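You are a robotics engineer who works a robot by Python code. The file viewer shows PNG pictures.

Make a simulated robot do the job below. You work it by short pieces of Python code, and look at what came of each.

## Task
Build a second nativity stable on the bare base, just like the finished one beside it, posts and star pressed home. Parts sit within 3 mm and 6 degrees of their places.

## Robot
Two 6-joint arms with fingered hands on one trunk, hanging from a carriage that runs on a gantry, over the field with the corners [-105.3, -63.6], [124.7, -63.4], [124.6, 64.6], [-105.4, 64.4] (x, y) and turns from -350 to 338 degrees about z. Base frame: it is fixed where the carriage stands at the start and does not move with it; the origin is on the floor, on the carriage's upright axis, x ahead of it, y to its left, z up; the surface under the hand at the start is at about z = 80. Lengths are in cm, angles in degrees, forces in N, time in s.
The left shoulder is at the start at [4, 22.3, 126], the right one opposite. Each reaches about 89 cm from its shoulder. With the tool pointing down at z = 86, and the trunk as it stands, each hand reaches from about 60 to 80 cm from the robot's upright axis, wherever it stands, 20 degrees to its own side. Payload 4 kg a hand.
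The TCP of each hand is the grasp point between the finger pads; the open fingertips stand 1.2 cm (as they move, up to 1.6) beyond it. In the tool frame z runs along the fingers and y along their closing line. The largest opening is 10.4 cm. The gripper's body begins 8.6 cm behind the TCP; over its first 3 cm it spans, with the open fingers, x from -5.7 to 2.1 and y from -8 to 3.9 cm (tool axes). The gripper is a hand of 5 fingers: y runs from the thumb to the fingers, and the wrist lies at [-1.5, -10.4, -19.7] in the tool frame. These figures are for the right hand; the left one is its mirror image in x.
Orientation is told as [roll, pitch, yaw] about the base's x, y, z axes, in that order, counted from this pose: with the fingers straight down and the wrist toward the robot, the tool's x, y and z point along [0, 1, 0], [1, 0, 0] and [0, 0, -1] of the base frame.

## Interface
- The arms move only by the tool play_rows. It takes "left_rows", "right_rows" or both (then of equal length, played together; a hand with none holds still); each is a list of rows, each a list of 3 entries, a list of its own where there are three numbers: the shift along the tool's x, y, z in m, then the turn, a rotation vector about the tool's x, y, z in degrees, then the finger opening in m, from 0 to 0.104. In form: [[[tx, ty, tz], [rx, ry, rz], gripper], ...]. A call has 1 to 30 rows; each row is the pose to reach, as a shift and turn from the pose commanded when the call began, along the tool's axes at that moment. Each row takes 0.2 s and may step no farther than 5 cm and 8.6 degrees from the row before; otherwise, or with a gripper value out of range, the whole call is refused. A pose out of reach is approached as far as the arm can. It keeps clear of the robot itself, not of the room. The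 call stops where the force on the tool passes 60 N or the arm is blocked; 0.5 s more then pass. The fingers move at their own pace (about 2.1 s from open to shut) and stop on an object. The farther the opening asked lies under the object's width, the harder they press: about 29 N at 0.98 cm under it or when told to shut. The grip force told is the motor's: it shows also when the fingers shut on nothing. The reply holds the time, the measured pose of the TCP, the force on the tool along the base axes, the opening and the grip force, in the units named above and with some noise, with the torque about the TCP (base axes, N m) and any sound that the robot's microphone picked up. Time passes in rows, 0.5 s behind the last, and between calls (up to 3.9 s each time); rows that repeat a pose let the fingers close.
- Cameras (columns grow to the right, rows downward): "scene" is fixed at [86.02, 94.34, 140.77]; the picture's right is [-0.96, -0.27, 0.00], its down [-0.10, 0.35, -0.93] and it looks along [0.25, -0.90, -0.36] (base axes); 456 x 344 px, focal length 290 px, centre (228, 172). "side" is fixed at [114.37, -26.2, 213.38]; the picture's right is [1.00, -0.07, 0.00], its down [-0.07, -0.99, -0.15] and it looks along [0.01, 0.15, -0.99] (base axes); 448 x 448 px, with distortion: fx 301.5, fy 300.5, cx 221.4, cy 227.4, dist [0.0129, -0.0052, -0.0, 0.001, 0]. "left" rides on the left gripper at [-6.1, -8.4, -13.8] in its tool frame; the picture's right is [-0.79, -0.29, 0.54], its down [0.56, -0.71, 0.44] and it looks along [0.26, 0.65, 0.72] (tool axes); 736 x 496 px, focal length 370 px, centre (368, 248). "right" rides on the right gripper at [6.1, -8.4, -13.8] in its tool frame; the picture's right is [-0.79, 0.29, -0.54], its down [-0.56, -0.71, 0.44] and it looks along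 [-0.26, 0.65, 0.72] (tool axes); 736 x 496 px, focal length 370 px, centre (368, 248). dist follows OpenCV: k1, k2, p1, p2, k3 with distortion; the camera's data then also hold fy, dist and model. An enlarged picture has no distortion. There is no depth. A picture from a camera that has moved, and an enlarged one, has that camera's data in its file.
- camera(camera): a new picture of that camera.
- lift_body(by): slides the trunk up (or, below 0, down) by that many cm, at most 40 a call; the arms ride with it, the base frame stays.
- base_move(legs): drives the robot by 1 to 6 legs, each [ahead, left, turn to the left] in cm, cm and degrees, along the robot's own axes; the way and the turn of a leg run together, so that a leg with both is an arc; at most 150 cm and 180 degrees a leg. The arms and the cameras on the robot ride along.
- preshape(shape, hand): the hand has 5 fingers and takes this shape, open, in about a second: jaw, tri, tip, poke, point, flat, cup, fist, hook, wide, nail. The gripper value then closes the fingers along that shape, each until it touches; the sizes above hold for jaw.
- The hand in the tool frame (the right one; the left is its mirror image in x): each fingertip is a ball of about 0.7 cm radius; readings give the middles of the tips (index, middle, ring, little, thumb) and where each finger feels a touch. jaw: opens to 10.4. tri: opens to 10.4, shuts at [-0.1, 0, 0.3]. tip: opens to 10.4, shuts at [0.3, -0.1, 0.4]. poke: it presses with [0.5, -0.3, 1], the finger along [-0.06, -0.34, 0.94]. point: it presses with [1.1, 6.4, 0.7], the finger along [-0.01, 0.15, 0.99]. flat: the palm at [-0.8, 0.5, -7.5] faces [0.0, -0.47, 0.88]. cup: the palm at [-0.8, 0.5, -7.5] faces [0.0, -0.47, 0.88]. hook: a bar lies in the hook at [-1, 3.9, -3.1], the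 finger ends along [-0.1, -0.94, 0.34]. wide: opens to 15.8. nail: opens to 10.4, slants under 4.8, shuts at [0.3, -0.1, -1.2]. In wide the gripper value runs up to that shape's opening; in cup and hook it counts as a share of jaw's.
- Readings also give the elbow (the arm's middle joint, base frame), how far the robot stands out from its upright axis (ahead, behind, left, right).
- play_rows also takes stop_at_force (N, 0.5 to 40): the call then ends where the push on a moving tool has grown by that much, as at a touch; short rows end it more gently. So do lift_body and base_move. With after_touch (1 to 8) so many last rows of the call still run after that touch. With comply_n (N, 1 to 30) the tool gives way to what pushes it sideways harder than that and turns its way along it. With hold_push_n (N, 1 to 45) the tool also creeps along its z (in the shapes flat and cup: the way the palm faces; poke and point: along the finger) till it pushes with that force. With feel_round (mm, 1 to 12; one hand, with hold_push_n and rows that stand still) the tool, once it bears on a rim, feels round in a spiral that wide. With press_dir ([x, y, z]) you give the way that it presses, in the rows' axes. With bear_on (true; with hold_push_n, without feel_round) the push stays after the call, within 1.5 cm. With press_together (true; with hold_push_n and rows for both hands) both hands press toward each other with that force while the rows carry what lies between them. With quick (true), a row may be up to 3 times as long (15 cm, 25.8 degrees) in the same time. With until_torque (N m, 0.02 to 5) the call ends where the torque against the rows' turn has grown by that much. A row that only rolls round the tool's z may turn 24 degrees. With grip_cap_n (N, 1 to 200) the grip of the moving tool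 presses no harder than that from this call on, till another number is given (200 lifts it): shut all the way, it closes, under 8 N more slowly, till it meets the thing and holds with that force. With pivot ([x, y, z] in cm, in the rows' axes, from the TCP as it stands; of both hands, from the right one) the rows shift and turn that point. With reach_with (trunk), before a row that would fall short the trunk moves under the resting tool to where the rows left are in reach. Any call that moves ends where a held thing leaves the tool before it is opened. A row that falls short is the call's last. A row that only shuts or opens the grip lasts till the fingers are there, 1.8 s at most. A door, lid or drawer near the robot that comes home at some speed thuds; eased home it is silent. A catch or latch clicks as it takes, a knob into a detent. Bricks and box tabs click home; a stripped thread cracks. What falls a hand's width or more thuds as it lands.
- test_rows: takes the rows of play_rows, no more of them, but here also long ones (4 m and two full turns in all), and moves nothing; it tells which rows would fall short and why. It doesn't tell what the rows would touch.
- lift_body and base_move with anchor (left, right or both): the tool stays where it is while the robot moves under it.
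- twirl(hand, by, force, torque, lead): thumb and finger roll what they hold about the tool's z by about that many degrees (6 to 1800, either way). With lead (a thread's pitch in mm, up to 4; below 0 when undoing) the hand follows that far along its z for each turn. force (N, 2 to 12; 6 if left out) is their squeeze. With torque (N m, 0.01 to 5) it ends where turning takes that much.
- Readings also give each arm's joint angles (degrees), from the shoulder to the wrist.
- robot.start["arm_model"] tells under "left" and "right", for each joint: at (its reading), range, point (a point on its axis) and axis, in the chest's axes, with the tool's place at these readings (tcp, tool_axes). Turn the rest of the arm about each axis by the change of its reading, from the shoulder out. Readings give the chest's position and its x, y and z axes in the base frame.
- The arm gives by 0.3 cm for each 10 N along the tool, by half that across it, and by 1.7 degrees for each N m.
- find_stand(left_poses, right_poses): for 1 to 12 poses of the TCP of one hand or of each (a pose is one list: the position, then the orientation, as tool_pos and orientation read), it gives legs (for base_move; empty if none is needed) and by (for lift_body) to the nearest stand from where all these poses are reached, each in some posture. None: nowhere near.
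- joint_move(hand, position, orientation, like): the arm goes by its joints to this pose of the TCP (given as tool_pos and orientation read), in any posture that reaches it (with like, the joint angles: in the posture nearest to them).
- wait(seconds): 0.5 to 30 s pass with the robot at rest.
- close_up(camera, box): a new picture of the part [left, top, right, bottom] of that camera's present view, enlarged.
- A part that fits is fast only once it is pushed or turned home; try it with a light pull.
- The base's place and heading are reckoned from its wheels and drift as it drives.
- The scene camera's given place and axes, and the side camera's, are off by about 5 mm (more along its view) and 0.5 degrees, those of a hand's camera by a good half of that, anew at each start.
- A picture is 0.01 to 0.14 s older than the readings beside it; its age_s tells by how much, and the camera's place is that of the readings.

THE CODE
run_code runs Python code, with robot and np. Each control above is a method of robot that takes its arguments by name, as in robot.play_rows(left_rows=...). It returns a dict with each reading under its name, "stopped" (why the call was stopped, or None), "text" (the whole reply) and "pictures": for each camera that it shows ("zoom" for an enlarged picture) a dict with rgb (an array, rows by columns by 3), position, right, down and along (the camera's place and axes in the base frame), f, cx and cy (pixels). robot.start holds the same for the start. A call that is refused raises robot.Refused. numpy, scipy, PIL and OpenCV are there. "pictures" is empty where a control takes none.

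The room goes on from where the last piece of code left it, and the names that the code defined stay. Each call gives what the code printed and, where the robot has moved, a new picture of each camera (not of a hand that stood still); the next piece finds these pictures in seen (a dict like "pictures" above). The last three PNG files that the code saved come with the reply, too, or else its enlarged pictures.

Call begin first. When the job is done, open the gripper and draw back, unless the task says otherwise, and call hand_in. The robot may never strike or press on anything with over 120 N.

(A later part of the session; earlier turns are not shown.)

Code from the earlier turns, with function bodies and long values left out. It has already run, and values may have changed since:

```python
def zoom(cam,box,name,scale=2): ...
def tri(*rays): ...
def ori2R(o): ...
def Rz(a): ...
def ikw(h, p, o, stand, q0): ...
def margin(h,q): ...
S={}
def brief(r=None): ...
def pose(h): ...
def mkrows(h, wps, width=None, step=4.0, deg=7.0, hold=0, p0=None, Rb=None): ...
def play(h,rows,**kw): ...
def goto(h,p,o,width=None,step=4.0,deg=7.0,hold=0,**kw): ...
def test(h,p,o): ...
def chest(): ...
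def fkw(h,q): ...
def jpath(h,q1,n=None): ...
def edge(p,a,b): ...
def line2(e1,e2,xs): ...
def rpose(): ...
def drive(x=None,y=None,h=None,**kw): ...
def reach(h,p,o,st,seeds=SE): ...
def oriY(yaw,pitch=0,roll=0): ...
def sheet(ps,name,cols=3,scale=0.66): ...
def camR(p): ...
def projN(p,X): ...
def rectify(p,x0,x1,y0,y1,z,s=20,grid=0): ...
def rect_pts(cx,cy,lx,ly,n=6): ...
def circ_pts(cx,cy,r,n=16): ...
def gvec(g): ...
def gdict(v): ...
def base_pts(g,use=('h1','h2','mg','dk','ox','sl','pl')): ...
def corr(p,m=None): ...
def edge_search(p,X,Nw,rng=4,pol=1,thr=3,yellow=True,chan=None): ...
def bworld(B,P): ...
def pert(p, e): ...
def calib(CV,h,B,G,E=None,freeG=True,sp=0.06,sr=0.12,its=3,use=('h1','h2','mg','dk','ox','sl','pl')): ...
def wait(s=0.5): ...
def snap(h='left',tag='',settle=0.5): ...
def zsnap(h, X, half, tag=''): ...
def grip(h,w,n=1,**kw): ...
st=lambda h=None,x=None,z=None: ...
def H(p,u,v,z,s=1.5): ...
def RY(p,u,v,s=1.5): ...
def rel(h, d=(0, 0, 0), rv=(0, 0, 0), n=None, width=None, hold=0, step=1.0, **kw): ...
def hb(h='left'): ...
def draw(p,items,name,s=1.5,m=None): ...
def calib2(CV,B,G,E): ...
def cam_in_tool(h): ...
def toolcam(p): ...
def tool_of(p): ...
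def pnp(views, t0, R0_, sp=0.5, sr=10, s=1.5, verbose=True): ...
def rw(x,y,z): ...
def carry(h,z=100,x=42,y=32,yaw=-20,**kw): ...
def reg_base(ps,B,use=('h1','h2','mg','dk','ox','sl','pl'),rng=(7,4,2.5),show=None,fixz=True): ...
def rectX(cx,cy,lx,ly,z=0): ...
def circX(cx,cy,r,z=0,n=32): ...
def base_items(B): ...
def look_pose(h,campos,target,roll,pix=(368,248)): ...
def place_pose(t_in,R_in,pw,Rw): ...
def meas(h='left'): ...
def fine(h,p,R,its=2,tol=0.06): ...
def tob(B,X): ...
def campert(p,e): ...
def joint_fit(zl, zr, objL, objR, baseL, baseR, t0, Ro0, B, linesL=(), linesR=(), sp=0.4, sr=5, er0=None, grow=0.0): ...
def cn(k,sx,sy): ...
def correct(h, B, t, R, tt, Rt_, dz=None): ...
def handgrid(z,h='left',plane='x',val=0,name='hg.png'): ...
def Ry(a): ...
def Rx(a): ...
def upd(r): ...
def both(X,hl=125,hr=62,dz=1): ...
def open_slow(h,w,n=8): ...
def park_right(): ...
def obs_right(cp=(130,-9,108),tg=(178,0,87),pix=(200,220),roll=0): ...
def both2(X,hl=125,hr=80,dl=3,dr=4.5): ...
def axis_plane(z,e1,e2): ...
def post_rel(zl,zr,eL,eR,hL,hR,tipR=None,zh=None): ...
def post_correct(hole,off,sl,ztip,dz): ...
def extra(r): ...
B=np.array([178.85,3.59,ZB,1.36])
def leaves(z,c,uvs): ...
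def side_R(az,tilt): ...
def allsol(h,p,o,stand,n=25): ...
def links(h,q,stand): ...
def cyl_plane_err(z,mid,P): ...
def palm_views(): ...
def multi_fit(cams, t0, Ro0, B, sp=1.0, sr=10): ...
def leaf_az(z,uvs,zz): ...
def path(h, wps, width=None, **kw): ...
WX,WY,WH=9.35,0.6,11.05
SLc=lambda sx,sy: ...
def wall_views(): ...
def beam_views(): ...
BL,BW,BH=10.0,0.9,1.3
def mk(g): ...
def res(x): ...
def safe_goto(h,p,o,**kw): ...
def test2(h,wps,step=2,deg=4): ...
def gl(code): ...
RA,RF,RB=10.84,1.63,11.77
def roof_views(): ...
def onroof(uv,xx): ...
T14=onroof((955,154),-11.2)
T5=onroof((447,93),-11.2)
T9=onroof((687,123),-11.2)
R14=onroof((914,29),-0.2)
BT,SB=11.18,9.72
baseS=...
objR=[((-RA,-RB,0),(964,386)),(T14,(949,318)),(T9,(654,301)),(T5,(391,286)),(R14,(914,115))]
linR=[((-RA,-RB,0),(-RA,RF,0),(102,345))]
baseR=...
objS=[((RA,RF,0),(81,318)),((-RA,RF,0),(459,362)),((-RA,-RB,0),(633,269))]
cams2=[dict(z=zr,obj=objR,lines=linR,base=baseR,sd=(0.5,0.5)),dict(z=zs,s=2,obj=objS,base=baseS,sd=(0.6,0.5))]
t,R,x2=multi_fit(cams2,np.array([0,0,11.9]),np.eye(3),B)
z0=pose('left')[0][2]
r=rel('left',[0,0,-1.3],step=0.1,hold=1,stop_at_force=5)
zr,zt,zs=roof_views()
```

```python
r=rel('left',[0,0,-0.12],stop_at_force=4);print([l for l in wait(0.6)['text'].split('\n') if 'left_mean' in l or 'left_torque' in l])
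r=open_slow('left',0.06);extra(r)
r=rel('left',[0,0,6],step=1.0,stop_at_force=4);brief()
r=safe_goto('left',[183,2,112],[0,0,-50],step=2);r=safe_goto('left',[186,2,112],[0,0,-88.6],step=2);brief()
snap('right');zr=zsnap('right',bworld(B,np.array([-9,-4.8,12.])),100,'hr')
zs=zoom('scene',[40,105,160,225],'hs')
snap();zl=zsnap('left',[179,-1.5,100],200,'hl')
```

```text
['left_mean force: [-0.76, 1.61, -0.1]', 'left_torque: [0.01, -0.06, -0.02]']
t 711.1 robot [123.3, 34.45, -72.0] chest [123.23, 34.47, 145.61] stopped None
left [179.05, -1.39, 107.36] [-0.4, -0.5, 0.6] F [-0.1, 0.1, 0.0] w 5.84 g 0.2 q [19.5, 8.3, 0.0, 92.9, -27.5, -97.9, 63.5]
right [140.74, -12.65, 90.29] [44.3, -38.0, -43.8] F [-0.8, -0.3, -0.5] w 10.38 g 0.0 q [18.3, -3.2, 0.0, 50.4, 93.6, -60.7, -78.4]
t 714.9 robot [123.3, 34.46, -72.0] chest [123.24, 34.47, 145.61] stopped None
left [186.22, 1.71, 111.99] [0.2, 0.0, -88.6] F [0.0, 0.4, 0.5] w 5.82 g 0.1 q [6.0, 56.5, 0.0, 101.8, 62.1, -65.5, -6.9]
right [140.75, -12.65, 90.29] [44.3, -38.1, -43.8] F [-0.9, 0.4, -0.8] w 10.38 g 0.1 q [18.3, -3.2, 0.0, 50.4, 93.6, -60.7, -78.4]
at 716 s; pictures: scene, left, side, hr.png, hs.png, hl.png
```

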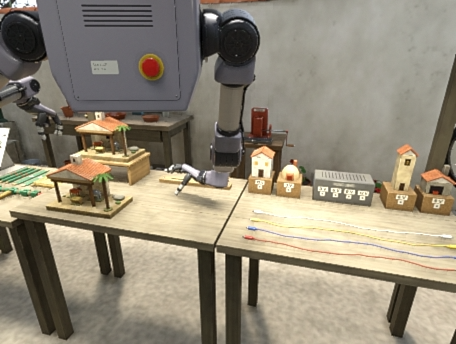

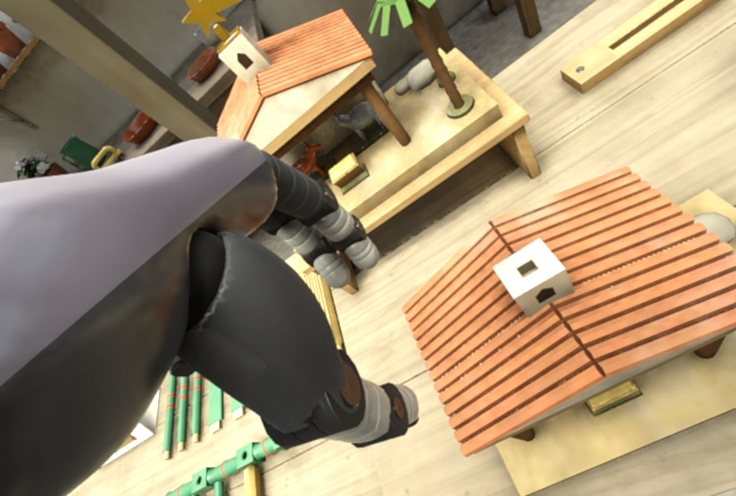

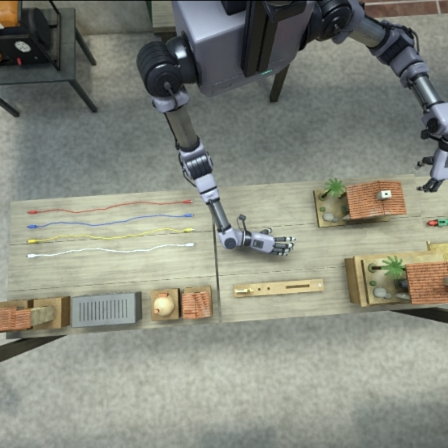

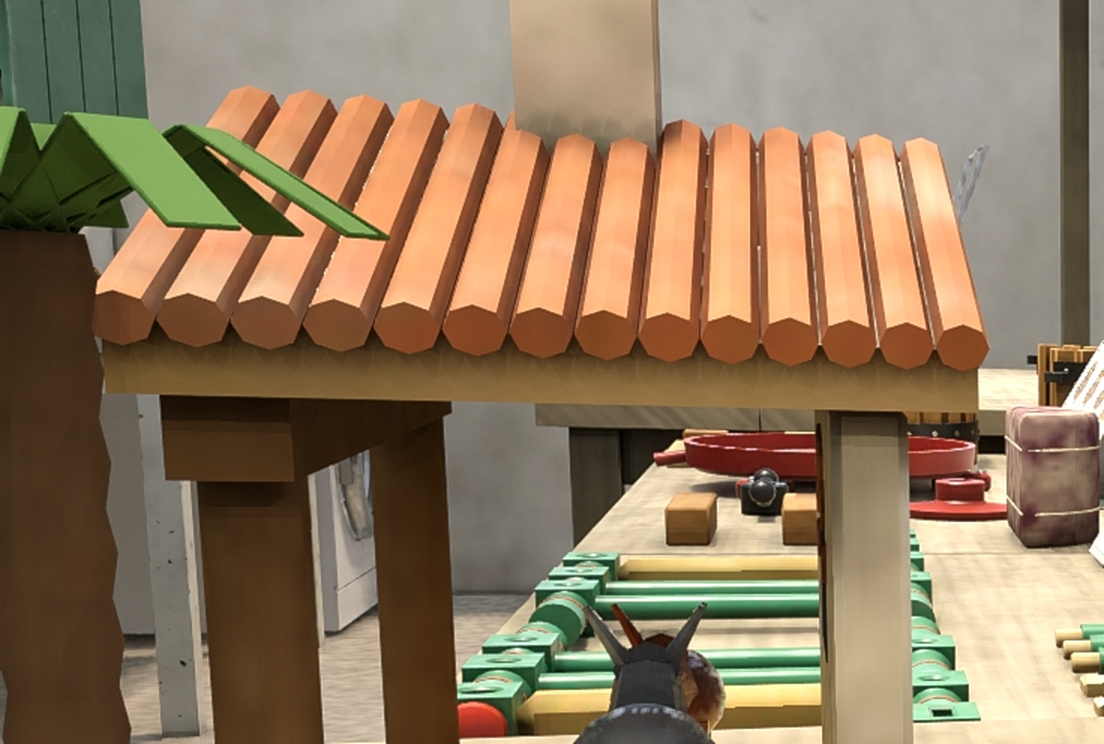

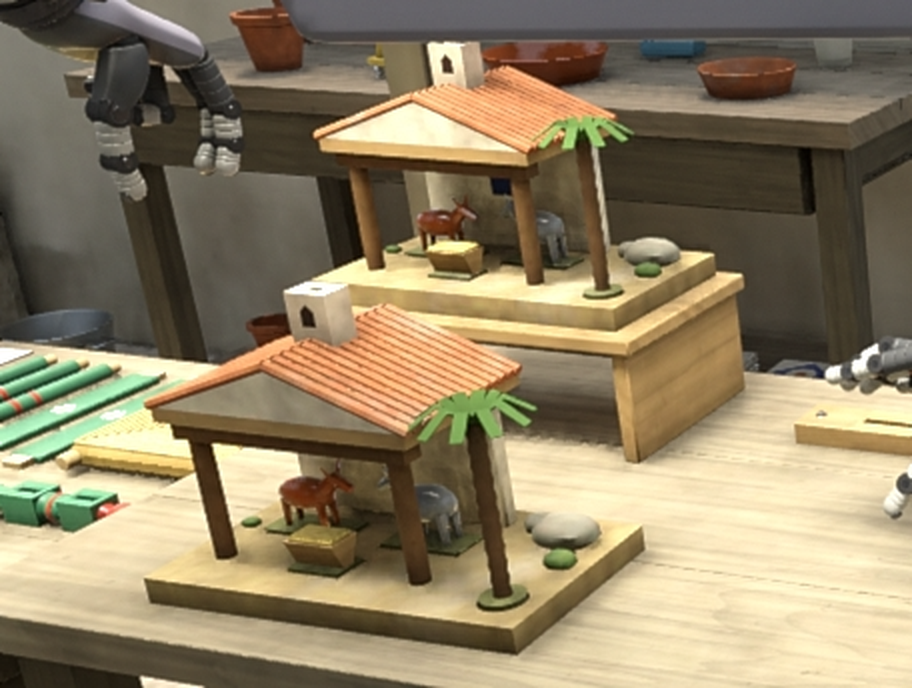

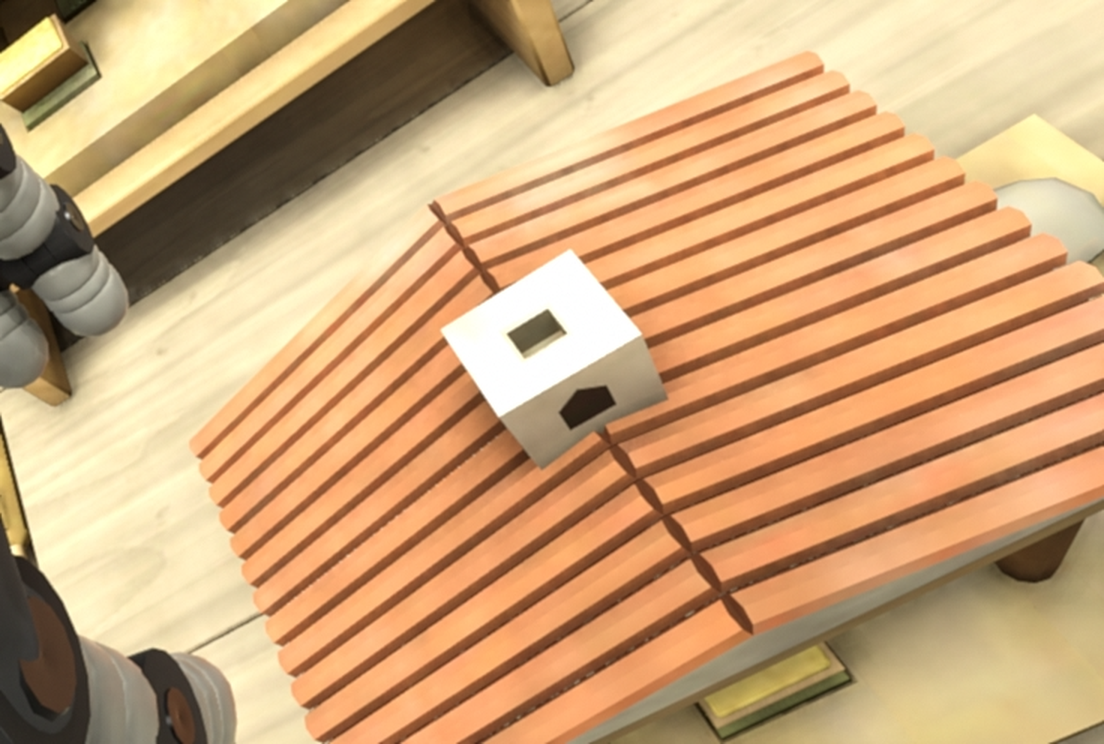

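```python
zl1=zl
r=safe_goto('left',[186,-3,117],[0,-20,-88.6],step=2);brief()
snap();zl2=zsnap('left',[179,-1.5,102],100,'a');zms=zsnap('left',[190,-33,117],75,'b')
snap('right',settle=0);zrt=zsnap('right',[179,-1.5,101],45,'c')
```

```text
t 717.2 robot [123.3, 34.46, -72.0] chest [123.23, 34.48, 145.61] stopped None
left [186.01, -2.78, 116.99] [-0.1, -19.9, -88.5] F [0.5, 0.7, -0.3] w 5.82 g 0.1 q [0.1, 63.0, 0.0, 105.0, 67.6, -40.1, -4.4]
right [140.73, -12.64, 90.29] [44.3, -38.0, -43.8] F [-0.1, -0.7, -0.4] w 10.38 g 0.1 q [18.3, -3.2, 0.0, 50.4, 93.6, -60.7, -78.4]
at 718 s; pictures: scene, left, side, a.png, b.png, c.png
```

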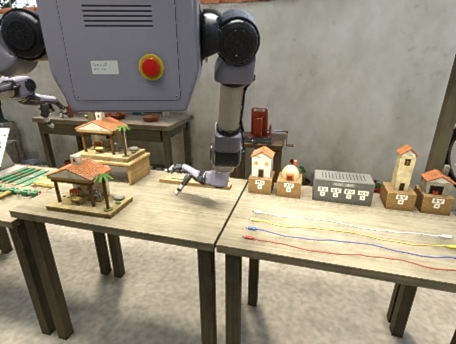

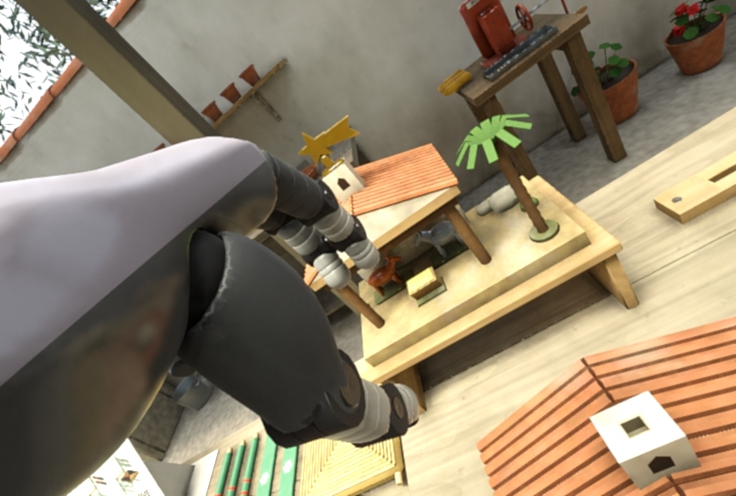

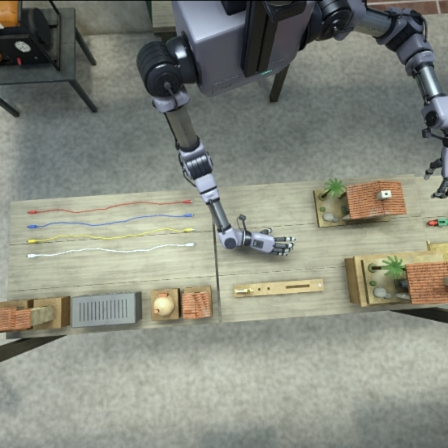

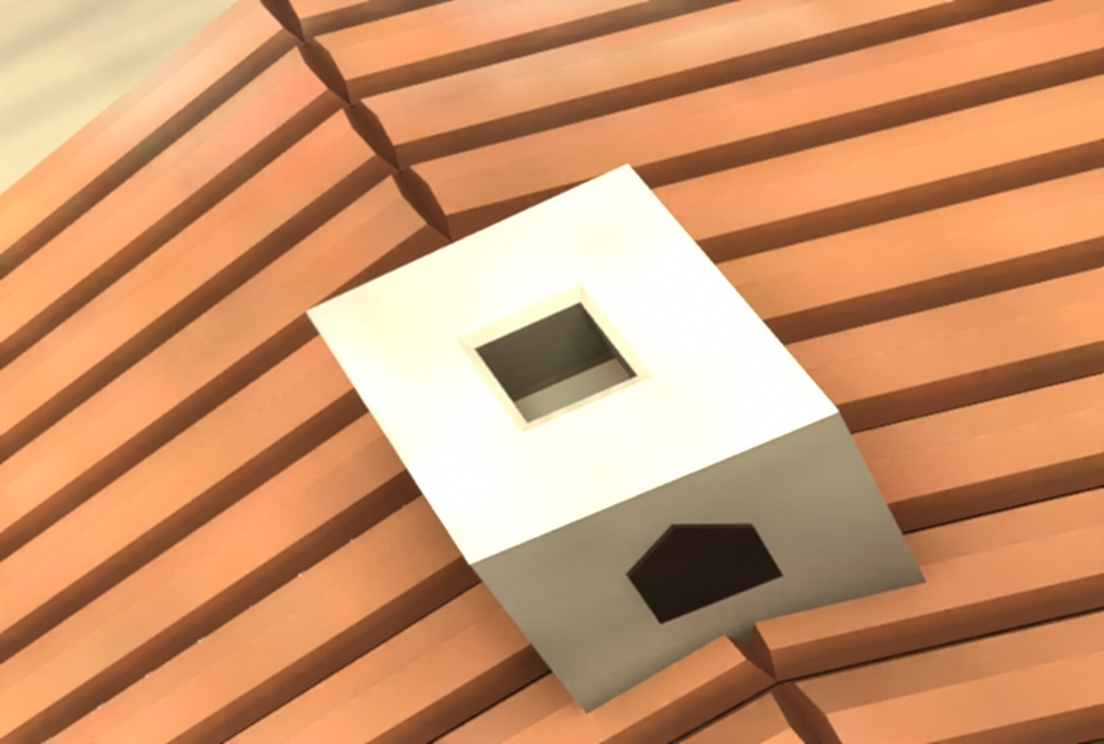

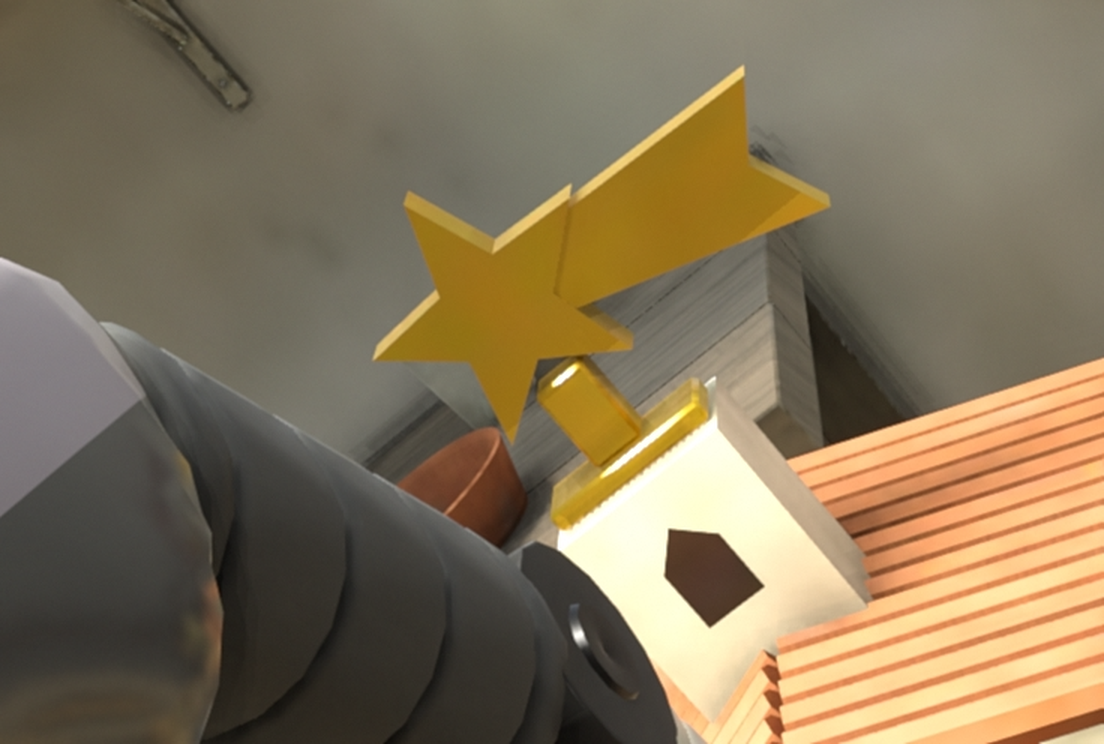

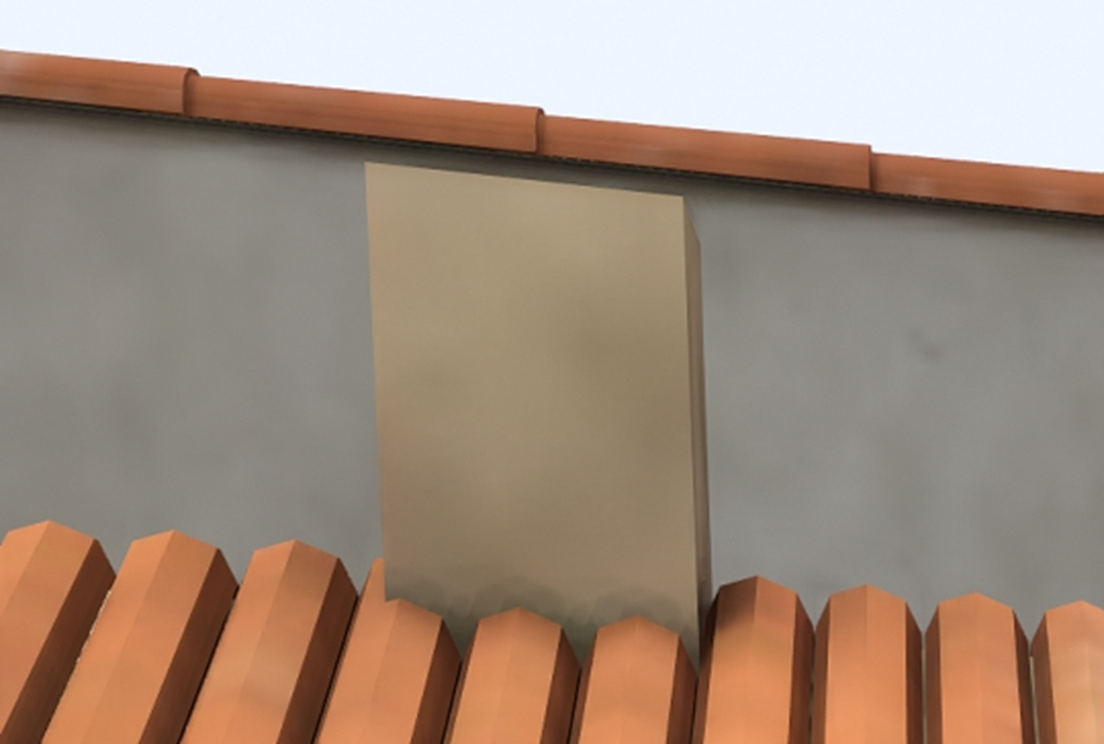

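```python
TW={}
TW['--'],e=tri(RY(zl1,570,250),RY(zl2,629,164),RY(zrt,683,197));print(TW['--'],e)
TW['+-'],e=tri(RY(zl1,443,331),RY(zl2,306,312),RY(zrt,699,241));print(TW['+-'],e)
TW['-+'],e=tri(RY(zl1,641,335),RY(zl2,837,410),RY(zrt,365,162));print(TW['-+'],e)
zt_=np.mean([v[2] for v in TW.values()]);print(zt_)
for z_,pts in ((zl1,[(570,250),(443,331),(499,417),(641,335)]),(zl2,[(629,164),(306,312),(472,565),(837,410)]),(zl2,[(582,285),(458,340),(523,432),(650,376)])):
    X=np.array([tob(B,H(z_,u,v,zt_)) for u,v in pts]);print(np.round(X,2).tolist(),np.round(X.mean(0),2))
X=np.array([tob(B,H(zl2,u,v,zt_-0.12)) for u,v in [(580,302),(475,349),(528,425),(637,378)]]);print(np.round(X,2).tolist(),X.mean(0))
r=safe_goto('right',[136,-13,99],[36,-30,-41]);r=park_right()
r=safe_goto('left',rw(50,30,112),[0,0,rpose()[2]-10]);brief()
for hd in (-120,-112,-104):
    s_=[123.2,34.5,hd,145.6];out=[]
    for p,o in [((125.5,-34.3,86),[0,0,-90]),((125.5,-34.3,100),[0,0,-90]),((131,-22,96),[0,0,-90])]:
        q=reach('left',p,o,s_);out.append(None if q is None else np.round(q[[0,1,3,4,5,6]]).astype(int).tolist())
    print(hd,out)
```

```text
[177.21  -2.74 102.64] [0.02, 0.05, 0.04]
[180.6   -2.63 102.65] [0.05, 0.06, 0.01]
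[177.15  -0.14 102.63] [0.03, 0.06, 0.03]
102.6416934583081
[[-1.78, -6.28, 20.77], [1.59, -6.22, 20.77], [1.63, -3.66, 20.77], [-1.77, -3.65, 20.77]] [-0.08 -4.95 20.77]
[[-1.81, -6.34, 20.77], [1.62, -6.34, 20.77], [1.61, -3.72, 20.77], [-1.79, -3.75, 20.77]] [-0.09 -5.04 20.77]
[[-0.73, -5.51, 20.77], [0.53, -5.51, 20.77], [0.53, -4.55, 20.77], [-0.71, -4.56, 20.77]] [-0.09 -5.03 20.77]
[[-0.63, -5.43, 20.65], [0.45, -5.43, 20.65], [0.46, -4.64, 20.65], [-0.61, -4.64, 20.65]] [-0.08 -5.04 20.65]
t 721.3 robot [123.31, 34.46, -72.0] chest [123.25, 34.48, 145.61] stopped None
left [167.21, -3.89, 112.09] [0.3, -0.1, -82.2] F [-0.2, -0.1, -0.5] w 5.88 g 0.1 q [12.0, 13.0, 0.0, 120.3, 17.6, -94.2, -1.1]
right [132.36, -13.09, 108.09] [28.1, -20.6, -37.0] F [0.2, 0.5, -0.4] w 10.38 g 0.2 q [6.2, -5.9, 0.0, 113.3, 46.6, -82.1, -22.0]
-120 [[22, 5, 52, -20, -42, 40], [20, 6, 82, -13, -70, 31], [-4, 6, 104, -14, -68, 33]]
-112 [[30, -2, 38, -27, -37, 40], [26, -4, 73, -18, -65, 25], [3, -4, 98, -18, -66, 23]]
-104 [[43, -8, 11, -43, -24, 52], [32, -12, 62, -23, -60, 23], [8, -13, 91, -22, -63, 15]]
at 721 s; pictures: scene, right, left, side
```

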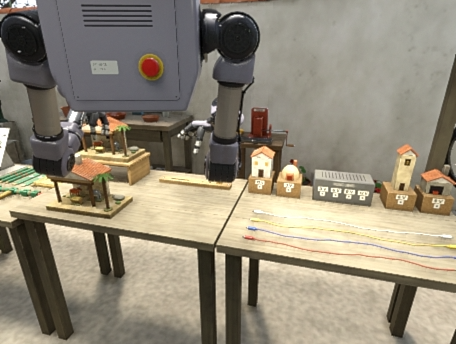

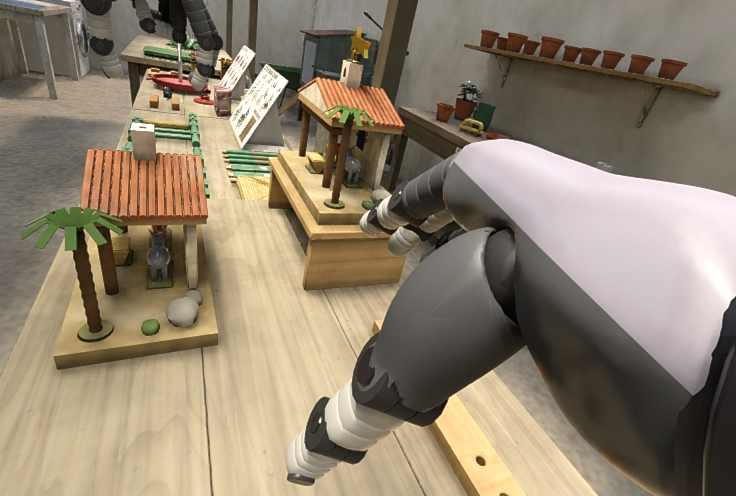

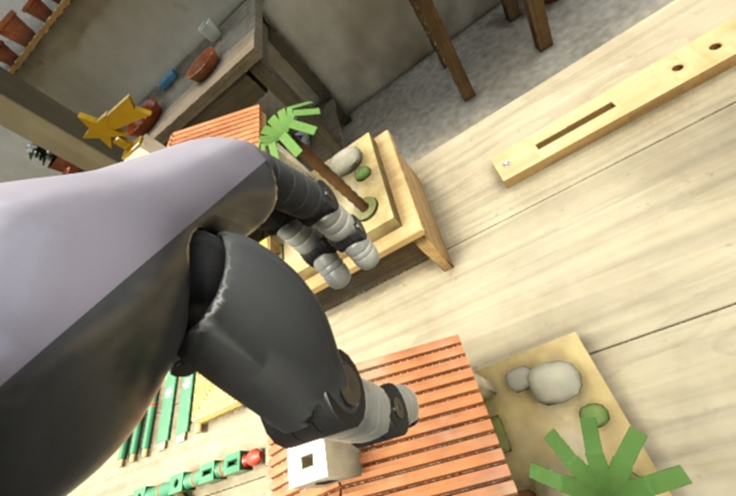

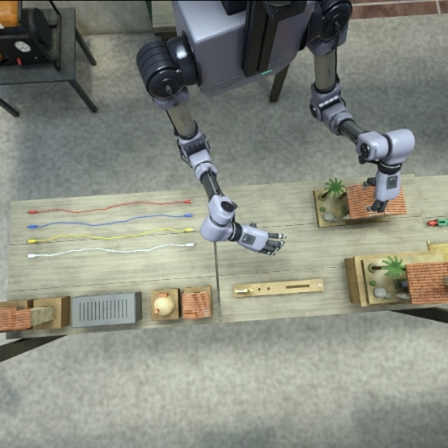

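```python
r=drive(h=-120);brief()
r=safe_goto('left',[130,-22,92],[0,0,-90],width=0.035);brief()
snap();za=zsnap('left',[124.5,-34.3,85],100,'a')
r=safe_goto('left',[127,-31,94],[0,0,-90]);brief()
snap();zb=zsnap('left',[124.5,-34.3,85],110,'b');snap('right',settle=0);zc=zsnap('right',[124.5,-34.3,85],50,'c')
```

```text
drive -> [ 123.22   34.48 -120.47] None
t 724.1 robot [123.41, 34.08, -120.6] chest [123.22, 34.48, 145.61] stopped None
left [123.77, -23.85, 111.76] [-0.1, -0.2, -130.6] F [-0.2, -1.0, 0.6] w 5.88 g 0.1 q [12.0, 13.2, 0.0, 120.2, 18.2, -93.9, -0.9]
right [93.83, -3.86, 108.15] [28.4, -20.2, -85.4] F [0.1, 0.3, -0.6] w 10.38 g 0.1 q [6.3, -5.9, 0.0, 113.2, 46.4, -82.5, -21.5]
t 725.8 robot [123.41, 34.09, -120.6] chest [123.23, 34.48, 145.61] stopped None
left [129.88, -22.12, 92.09] [-0.2, -0.2, -90.0] F [0.6, -0.2, 0.6] w 3.28 g 0.0 q [-4.1, 4.0, 0.0, 96.8, -16.6, -61.1, 36.0]
right [93.83, -3.84, 108.15] [28.4, -20.1, -85.4] F [0.2, -0.1, 0.2] w 10.38 g 0.1 q [6.3, -6.0, 0.0, 113.2, 46.4, -82.5, -21.5]
t 727.3 robot [123.41, 34.08, -120.6] chest [123.23, 34.48, 145.61] stopped None
left [127.2, -30.88, 94.04] [0.1, 0.5, -90.0] F [-0.1, -0.6, 0.5] w 3.27 g 0.0 q [11.8, 6.0, 0.0, 81.8, -13.6, -62.3, 33.7]
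right [93.83, -3.85, 108.14] [28.2, -20.2, -85.5] F [-0.6, 0.6, 0.3] w 10.38 g 0.0 q [6.3, -6.0, 0.0, 113.2, 46.4, -82.5, -21.6]
at 728 s; pictures: scene, right, left, side, a.png, b.png, c.png
```

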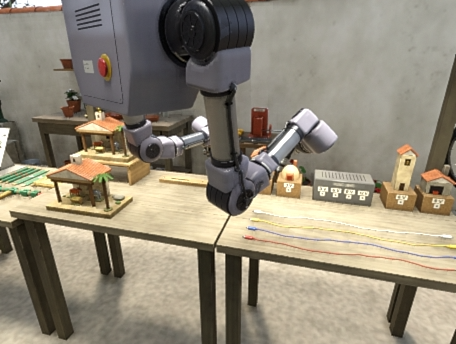

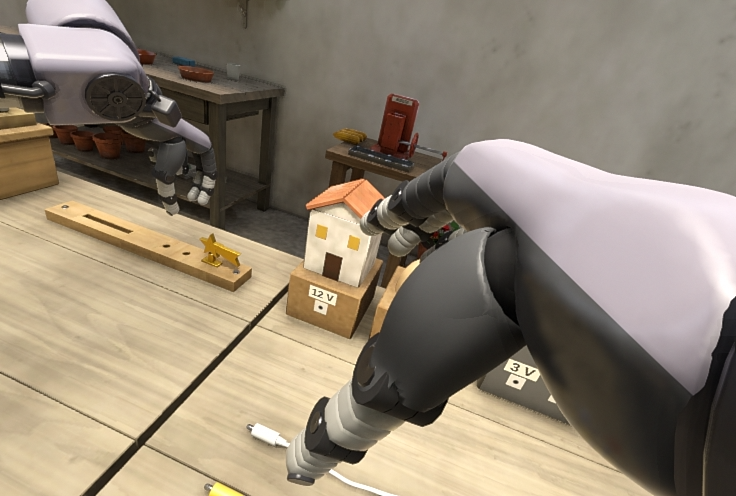

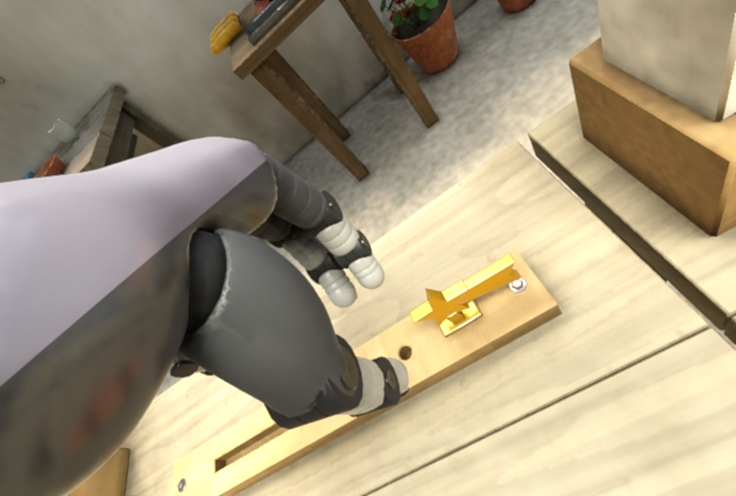

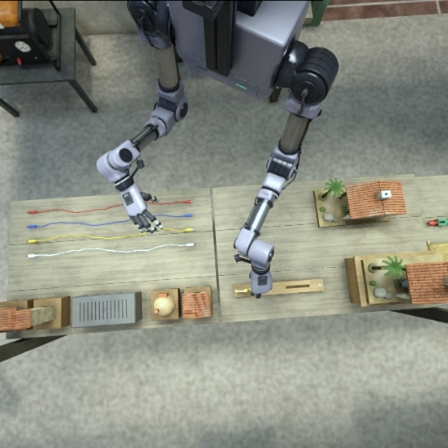

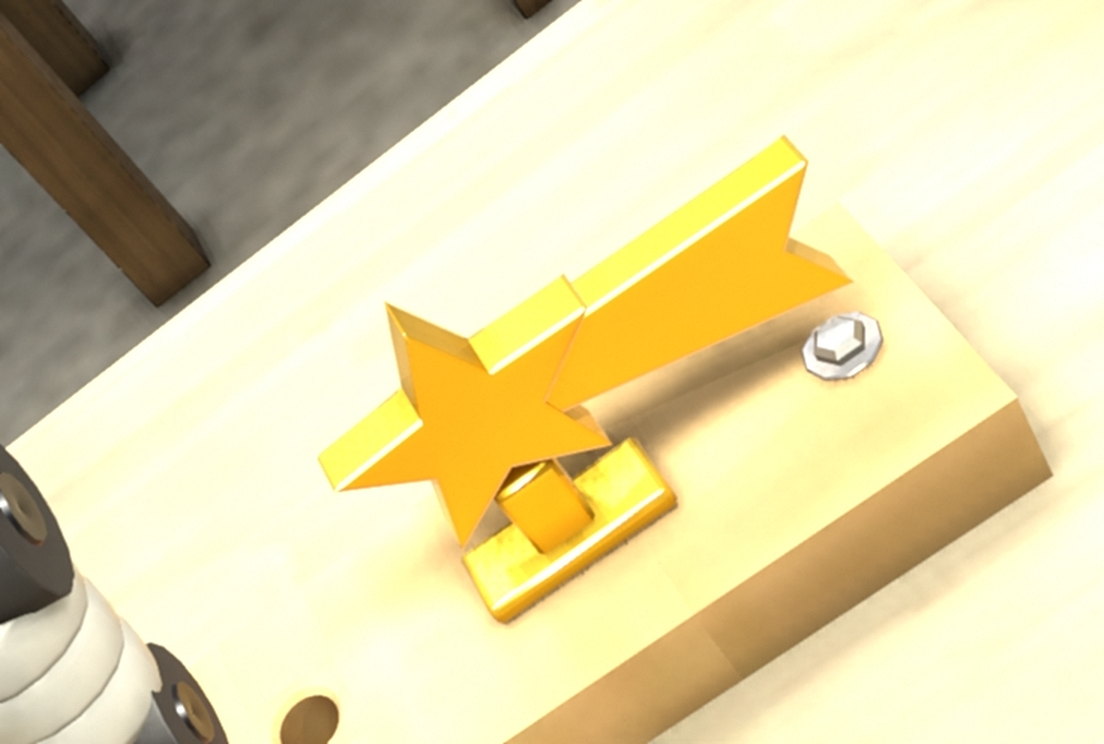

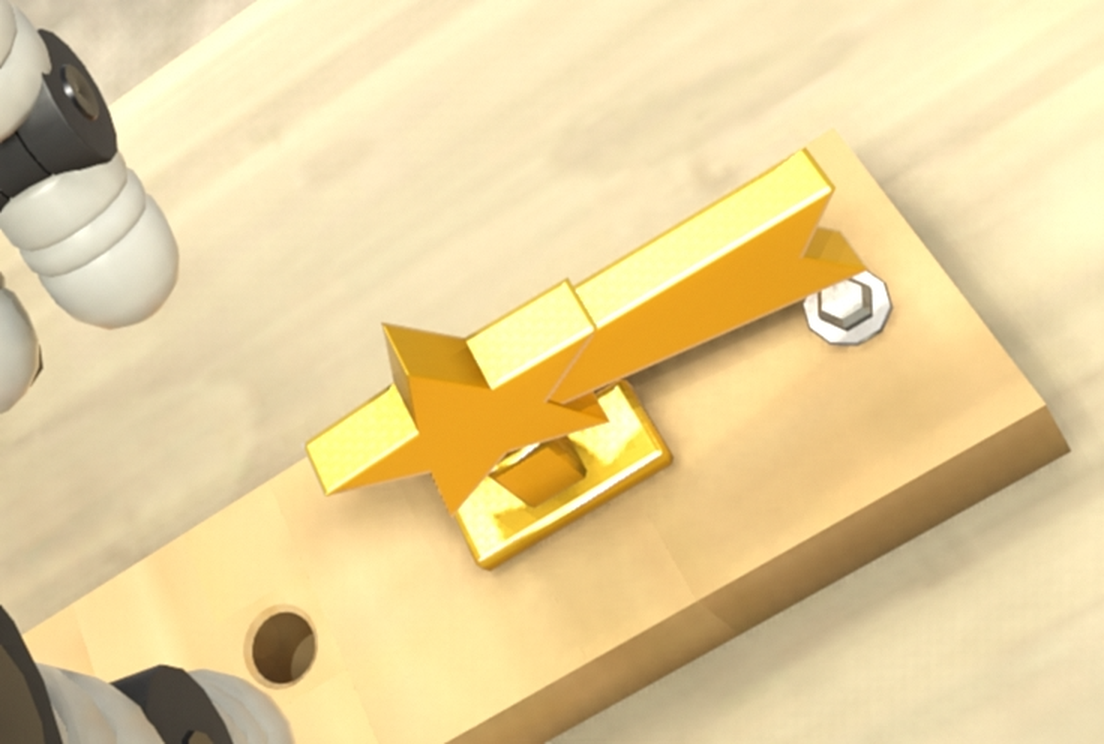

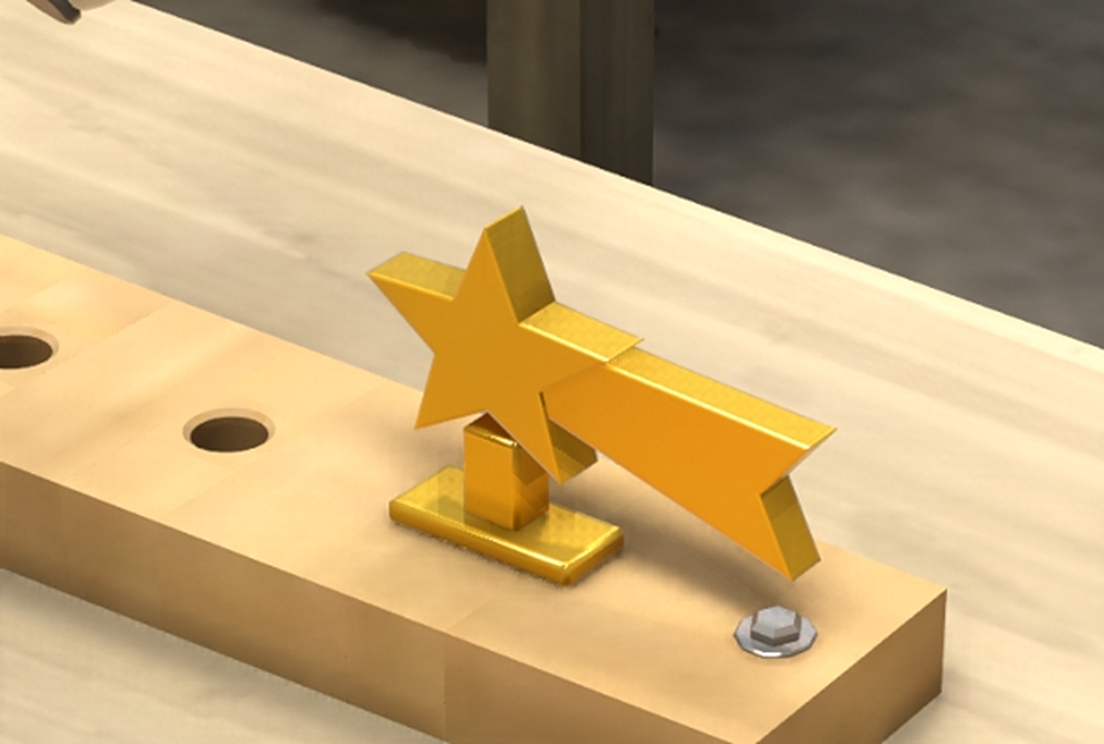

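```python
SP={}
for k,a,b,c in [('top',(407,335),(409,375),(486,230)),('topb',(387,302),(384,322),(522,206)),('arm+',(339,491),(327,494),(366,273)),('arm-',(587,308),(595,330),(608,362)),('leg+',(462,547),(452,514),(415,430)),('leg-',(612,444),(607,420),(560,485)),('tu',(807,162),(833,187),(808,449)),('tl',(852,281),(865,268),(792,581)),('tub',(784,135),(806,148),(837,430)),('fl+',(503,623),(487,570),(390,517)),('fl-',(677,504),(672,461),(566,586))]:
    SP[k],e=tri(RY(za,*a),RY(zb,*b),RY(zc,*c));x2_,e2=tri(RY(za,*a),RY(zb,*b));print(k,np.round(SP[k],2),e,np.round(x2_,2))
sc=np.mean([SP[k] for k in ('top','arm+','arm-','leg+','leg-')],0);print('centre front',sc)
```

```text
top [125.69 -34.28  87.12] [0.06, 0.08, 0.06] [125.67 -34.05  87.4 ]
topb [125.69 -35.08  87.14] [0.03, 0.05, 0.05] [125.68 -34.94  87.29]
arm+ [127.76 -34.26  85.62] [0.02, 0.07, 0.06] [127.75 -34.11  85.78]
arm- [123.61 -34.26  85.64] [0.04, 0.08, 0.06] [123.62 -34.05  85.89]
leg+ [126.99 -34.29  83.15] [0.04, 0.07, 0.06] [126.97 -34.12  83.37]
leg- [124.4  -34.27  83.17] [0.01, 0.05, 0.04] [124.41 -34.16  83.3 ]
tu [120.26 -34.33  85.38] [0.03, 0.04, 0.03] [120.28 -34.21  85.54]
tl [120.45 -34.35  82.97] [0.03, 0.05, 0.03] [120.48 -34.21  83.16]
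tub [120.24 -35.01  85.37] [0.04, 0.05, 0.03] [120.27 -34.84  85.57]
fl+ [127.24 -33.98  81.61] [0.02, 0.07, 0.09] [127.24 -33.85  81.75]
fl- [124.13 -34.    81.57] [0.02, 0.06, 0.07] [124.14 -33.89  81.7 ]
centre front [125.69 -34.27  84.94]
at 728 s; pictures: none, as the robot has not moved
```

```python
gp=np.array([125.6,-34.72,85.5])
r=safe_goto('left',gp+[0,0,7],[0,0,-90],step=2,width=0.03)
fine('left',gp+[0,0,3.5],ori2R([0,0,-90]))
p=pose('left')[0]
r=rel('left',gp-p,step=0.7,stop_at_force=3);brief()
snap();zl=zsnap('left',gp+[-1,0,-1],140,'hl');snap('right',settle=0);zr=zsnap('right',gp+[-1,0,0],55,'hr');print(S['left_fingertips'])
```

```text
fine err [ 0.12 -0.02  0.03] [ 0.08 -0.07 -0.25]
t 734.2 robot [123.41, 34.08, -120.6] chest [123.23, 34.48, 145.61] stopped None
left [125.7, -34.56, 85.66] [0.0, -0.1, -89.7] F [-0.3, -0.3, 0.2] w 2.89 g 0.1 q [22.0, 5.2, 0.0, 50.3, -19.5, -41.3, 41.3]
right [93.82, -3.85, 108.15] [28.3, -20.3, -85.4] F [-1.1, 0.1, -0.6] w 10.38 g 0.1 q [6.3, -5.9, 0.0, 113.2, 46.4, -82.5, -21.5]
[[-0.66, 2.18, 0.43], [1.02, 2.15, 0.42], [2.61, -0.74, -5.49], [4.22, -0.97, -6.11], [0.05, -2.31, 0.36]]
at 735 s; pictures: scene, left, side, hl.png, hr.png
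```

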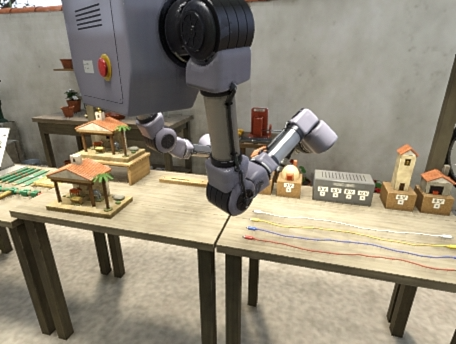

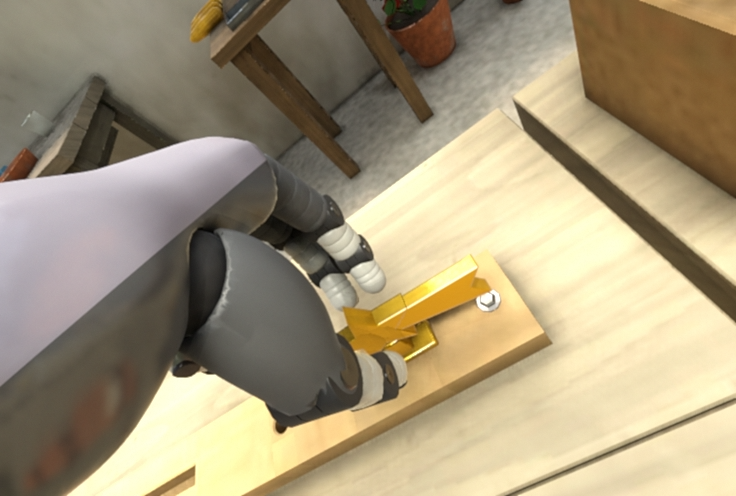

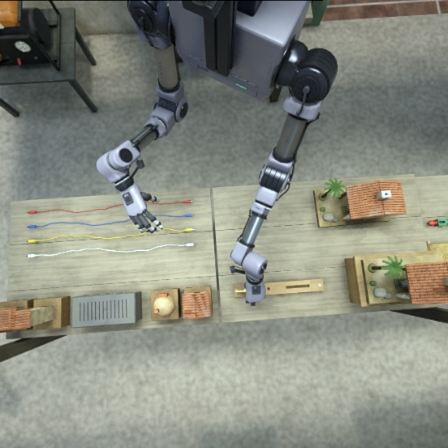

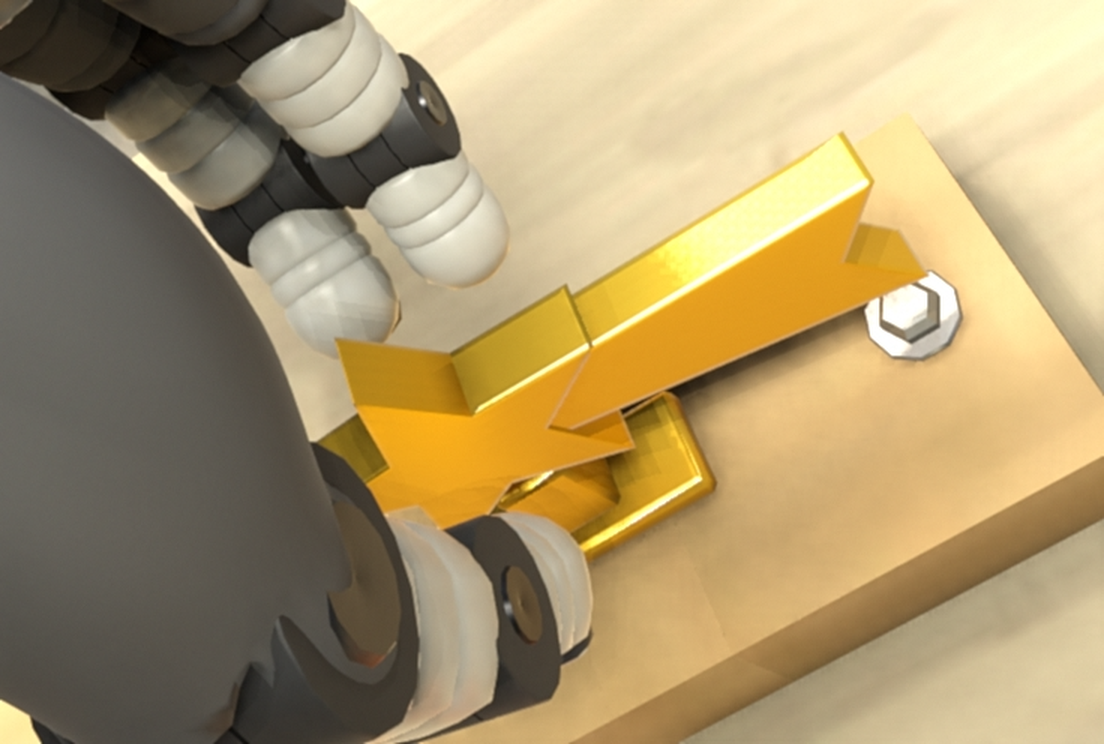

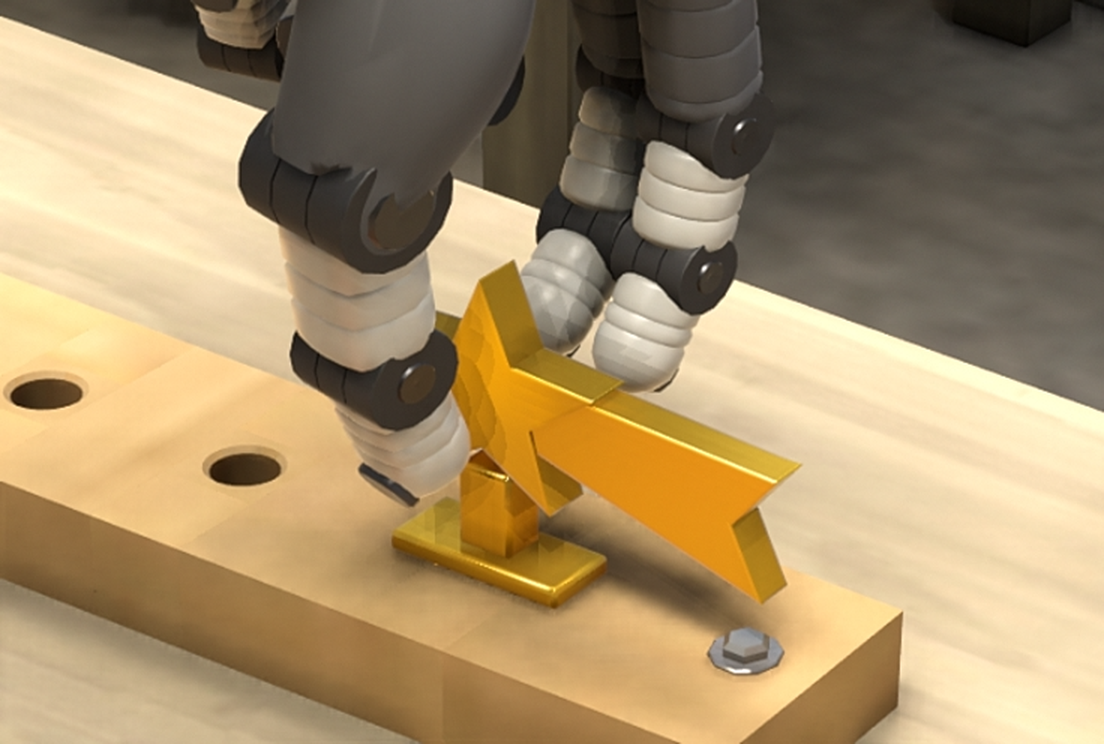

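```python
SM={'top':(0,0.4,5.55),'topb':(0,-0.4,5.55),'arm+':(2.08,0.4,4.06),'arm+b':(2.08,-0.4,4.06),'arm-':(-2.08,0.4,4.06),'arm-b':(-2.08,-0.4,4.06),'leg+':(1.29,0.4,1.6),'leg-':(-1.29,0.4,1.6),'leg-b':(-1.29,-0.4,1.6),'tu':(-5.43,0.34,3.81),'tub':(-5.43,-0.34,3.81),'tl':(-5.24,0.34,1.4),'tlb':(-5.24,-0.34,1.4),'fl+':(1.55,0.68,0),'fl-':(-1.55,0.68,0)}
def sm(d): return [(SM[k],v) for k,v in d.items()]
ts,Rs=pnp([(zl,sm({'top':(357,405),'topb':(335,339),'arm-':(592,345),'arm-b':(566,286),'leg-':(633,447),'tu':(872,181),'tub':(842,132),'tl':(925,276),'fl-':(716,489)}),[])],np.array([125.69,-34.67,81.57]),np.eye(3),sr=1)
p,Rr=pose('left');print(ts,'star centre in tool',Rr.T@(ts+Rs@[0,0,3.37]-p))
```

```text
res px [-0.9 -1.4  2.3  0.8 -0.8  1.4 -0.5  0.6 -0.3 -0.9  0.2 -0.3 -0.8  0.2  1.9 -1.  -1.2  0.6] 
 dx [ 0.03  0.26  0.18 -0.2  -0.2   0.21] sd [0.02 0.03 0.05 0.3  0.3  0.29]
[125.72 -34.41  81.75] star centre in tool [-0.01 -0.16  0.55]
at 735 s; pictures: none, as the robot has not moved
```

```python
r=rel('left',[-0.1,0.05,0])
r=grip('left',0.0,n=10,grip_cap_n=15);r=wait(0.5);print([l for l in r['text'].split('\n') if l.startswith('left_')])
r=rel('left',[0,0,3],step=0.25,stop_at_force=8);extra(r);brief();r=wait(0.6);print([l for l in r['text'].split('\n') if l.startswith('left_')])
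snap();zl=zsnap('left',pose('left')[0]+[-1,0,-1],140,'hl');snap('right',settle=0);zr=zsnap('right',pose('left')[0]+[-1,0,-2.5],55,'hr')
```

```text
['left_tool_pos: [125.39, -34.76, 85.6]', 'left_orientation: [-0.1, -0.2, -89.7]', 'left_wrist_force: [-0.3, -1.1, 0.3]', 'left_mean force: [-0.43, -0.16, 0.88]', 'left_torque: [-0.03, 0.04, 0.03]', 'left_width: 0.0', 'left_grip_force: 15.6', 'left_shape: tri', 'left_fingertips: [[-0.54, 0.59, 0.5], [0.98, 0.69, 0.37], [2.72, -0.35, -6.53], [4.26, -0.64, -7.08], [0.05, -1.12, 0.32]]', 'left_touch: [[-0.6, 0.13, 0.5], [0.98, 0.17, 0.41], -, -, [0.02, -0.58, 0.27]]', 'left_joint angles: [21.9, 5.1, 0.0, 50.5, -19.7, -41.3, 41.5]', 'left_elbow: [135.33, 4.78, 115.02]']
t 741.5 robot [123.41, 34.08, -120.6] chest [123.23, 34.47, 145.61] stopped None
left [125.59, -34.71, 88.58] [-0.1, -0.2, -89.7] F [-0.4, -0.7, -0.5] w 0.0 g 15.0 q [20.4, 5.3, 0.0, 58.8, -17.2, -47.8, 38.4]
right [93.82, -3.85, 108.15] [28.4, -20.2, -85.5] F [0.5, 1.0, 1.0] w 10.38 g 0.0 q [6.3, -5.9, 0.0, 113.2, 46.4, -82.5, -21.5]
['left_tool_pos: [125.61, -34.71, 88.57]', 'left_orientation: [0.0, -0.1, -89.7]', 'left_wrist_force: [-0.4, 0.6, -0.2]', 'left_mean force: [-0.01, 0.04, -0.2]', 'left_torque: [-0.02, 0.0, -0.02]', 'left_width: 0.0', 'left_grip_force: 15.4', 'left_shape: tri', 'left_fingertips: [[-0.54, 0.59, 0.5], [0.98, 0.69, 0.37], [2.72, -0.35, -6.53], [4.26, -0.64, -7.08], [0.05, -1.12, 0.32]]', 'left_touch: [[-0.56, 0.17, 0.5], [0.95, 0.24, 0.34], -, -, [-0.05, -0.6, 0.23]]', 'left_joint angles: [20.4, 5.3, 0.0, 58.8, -17.2, -47.8, 38.3]', 'left_elbow: [135.79, 5.03, 114.41]']
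at 743 s; pictures: scene, left, side, hl.png, hr.png
```

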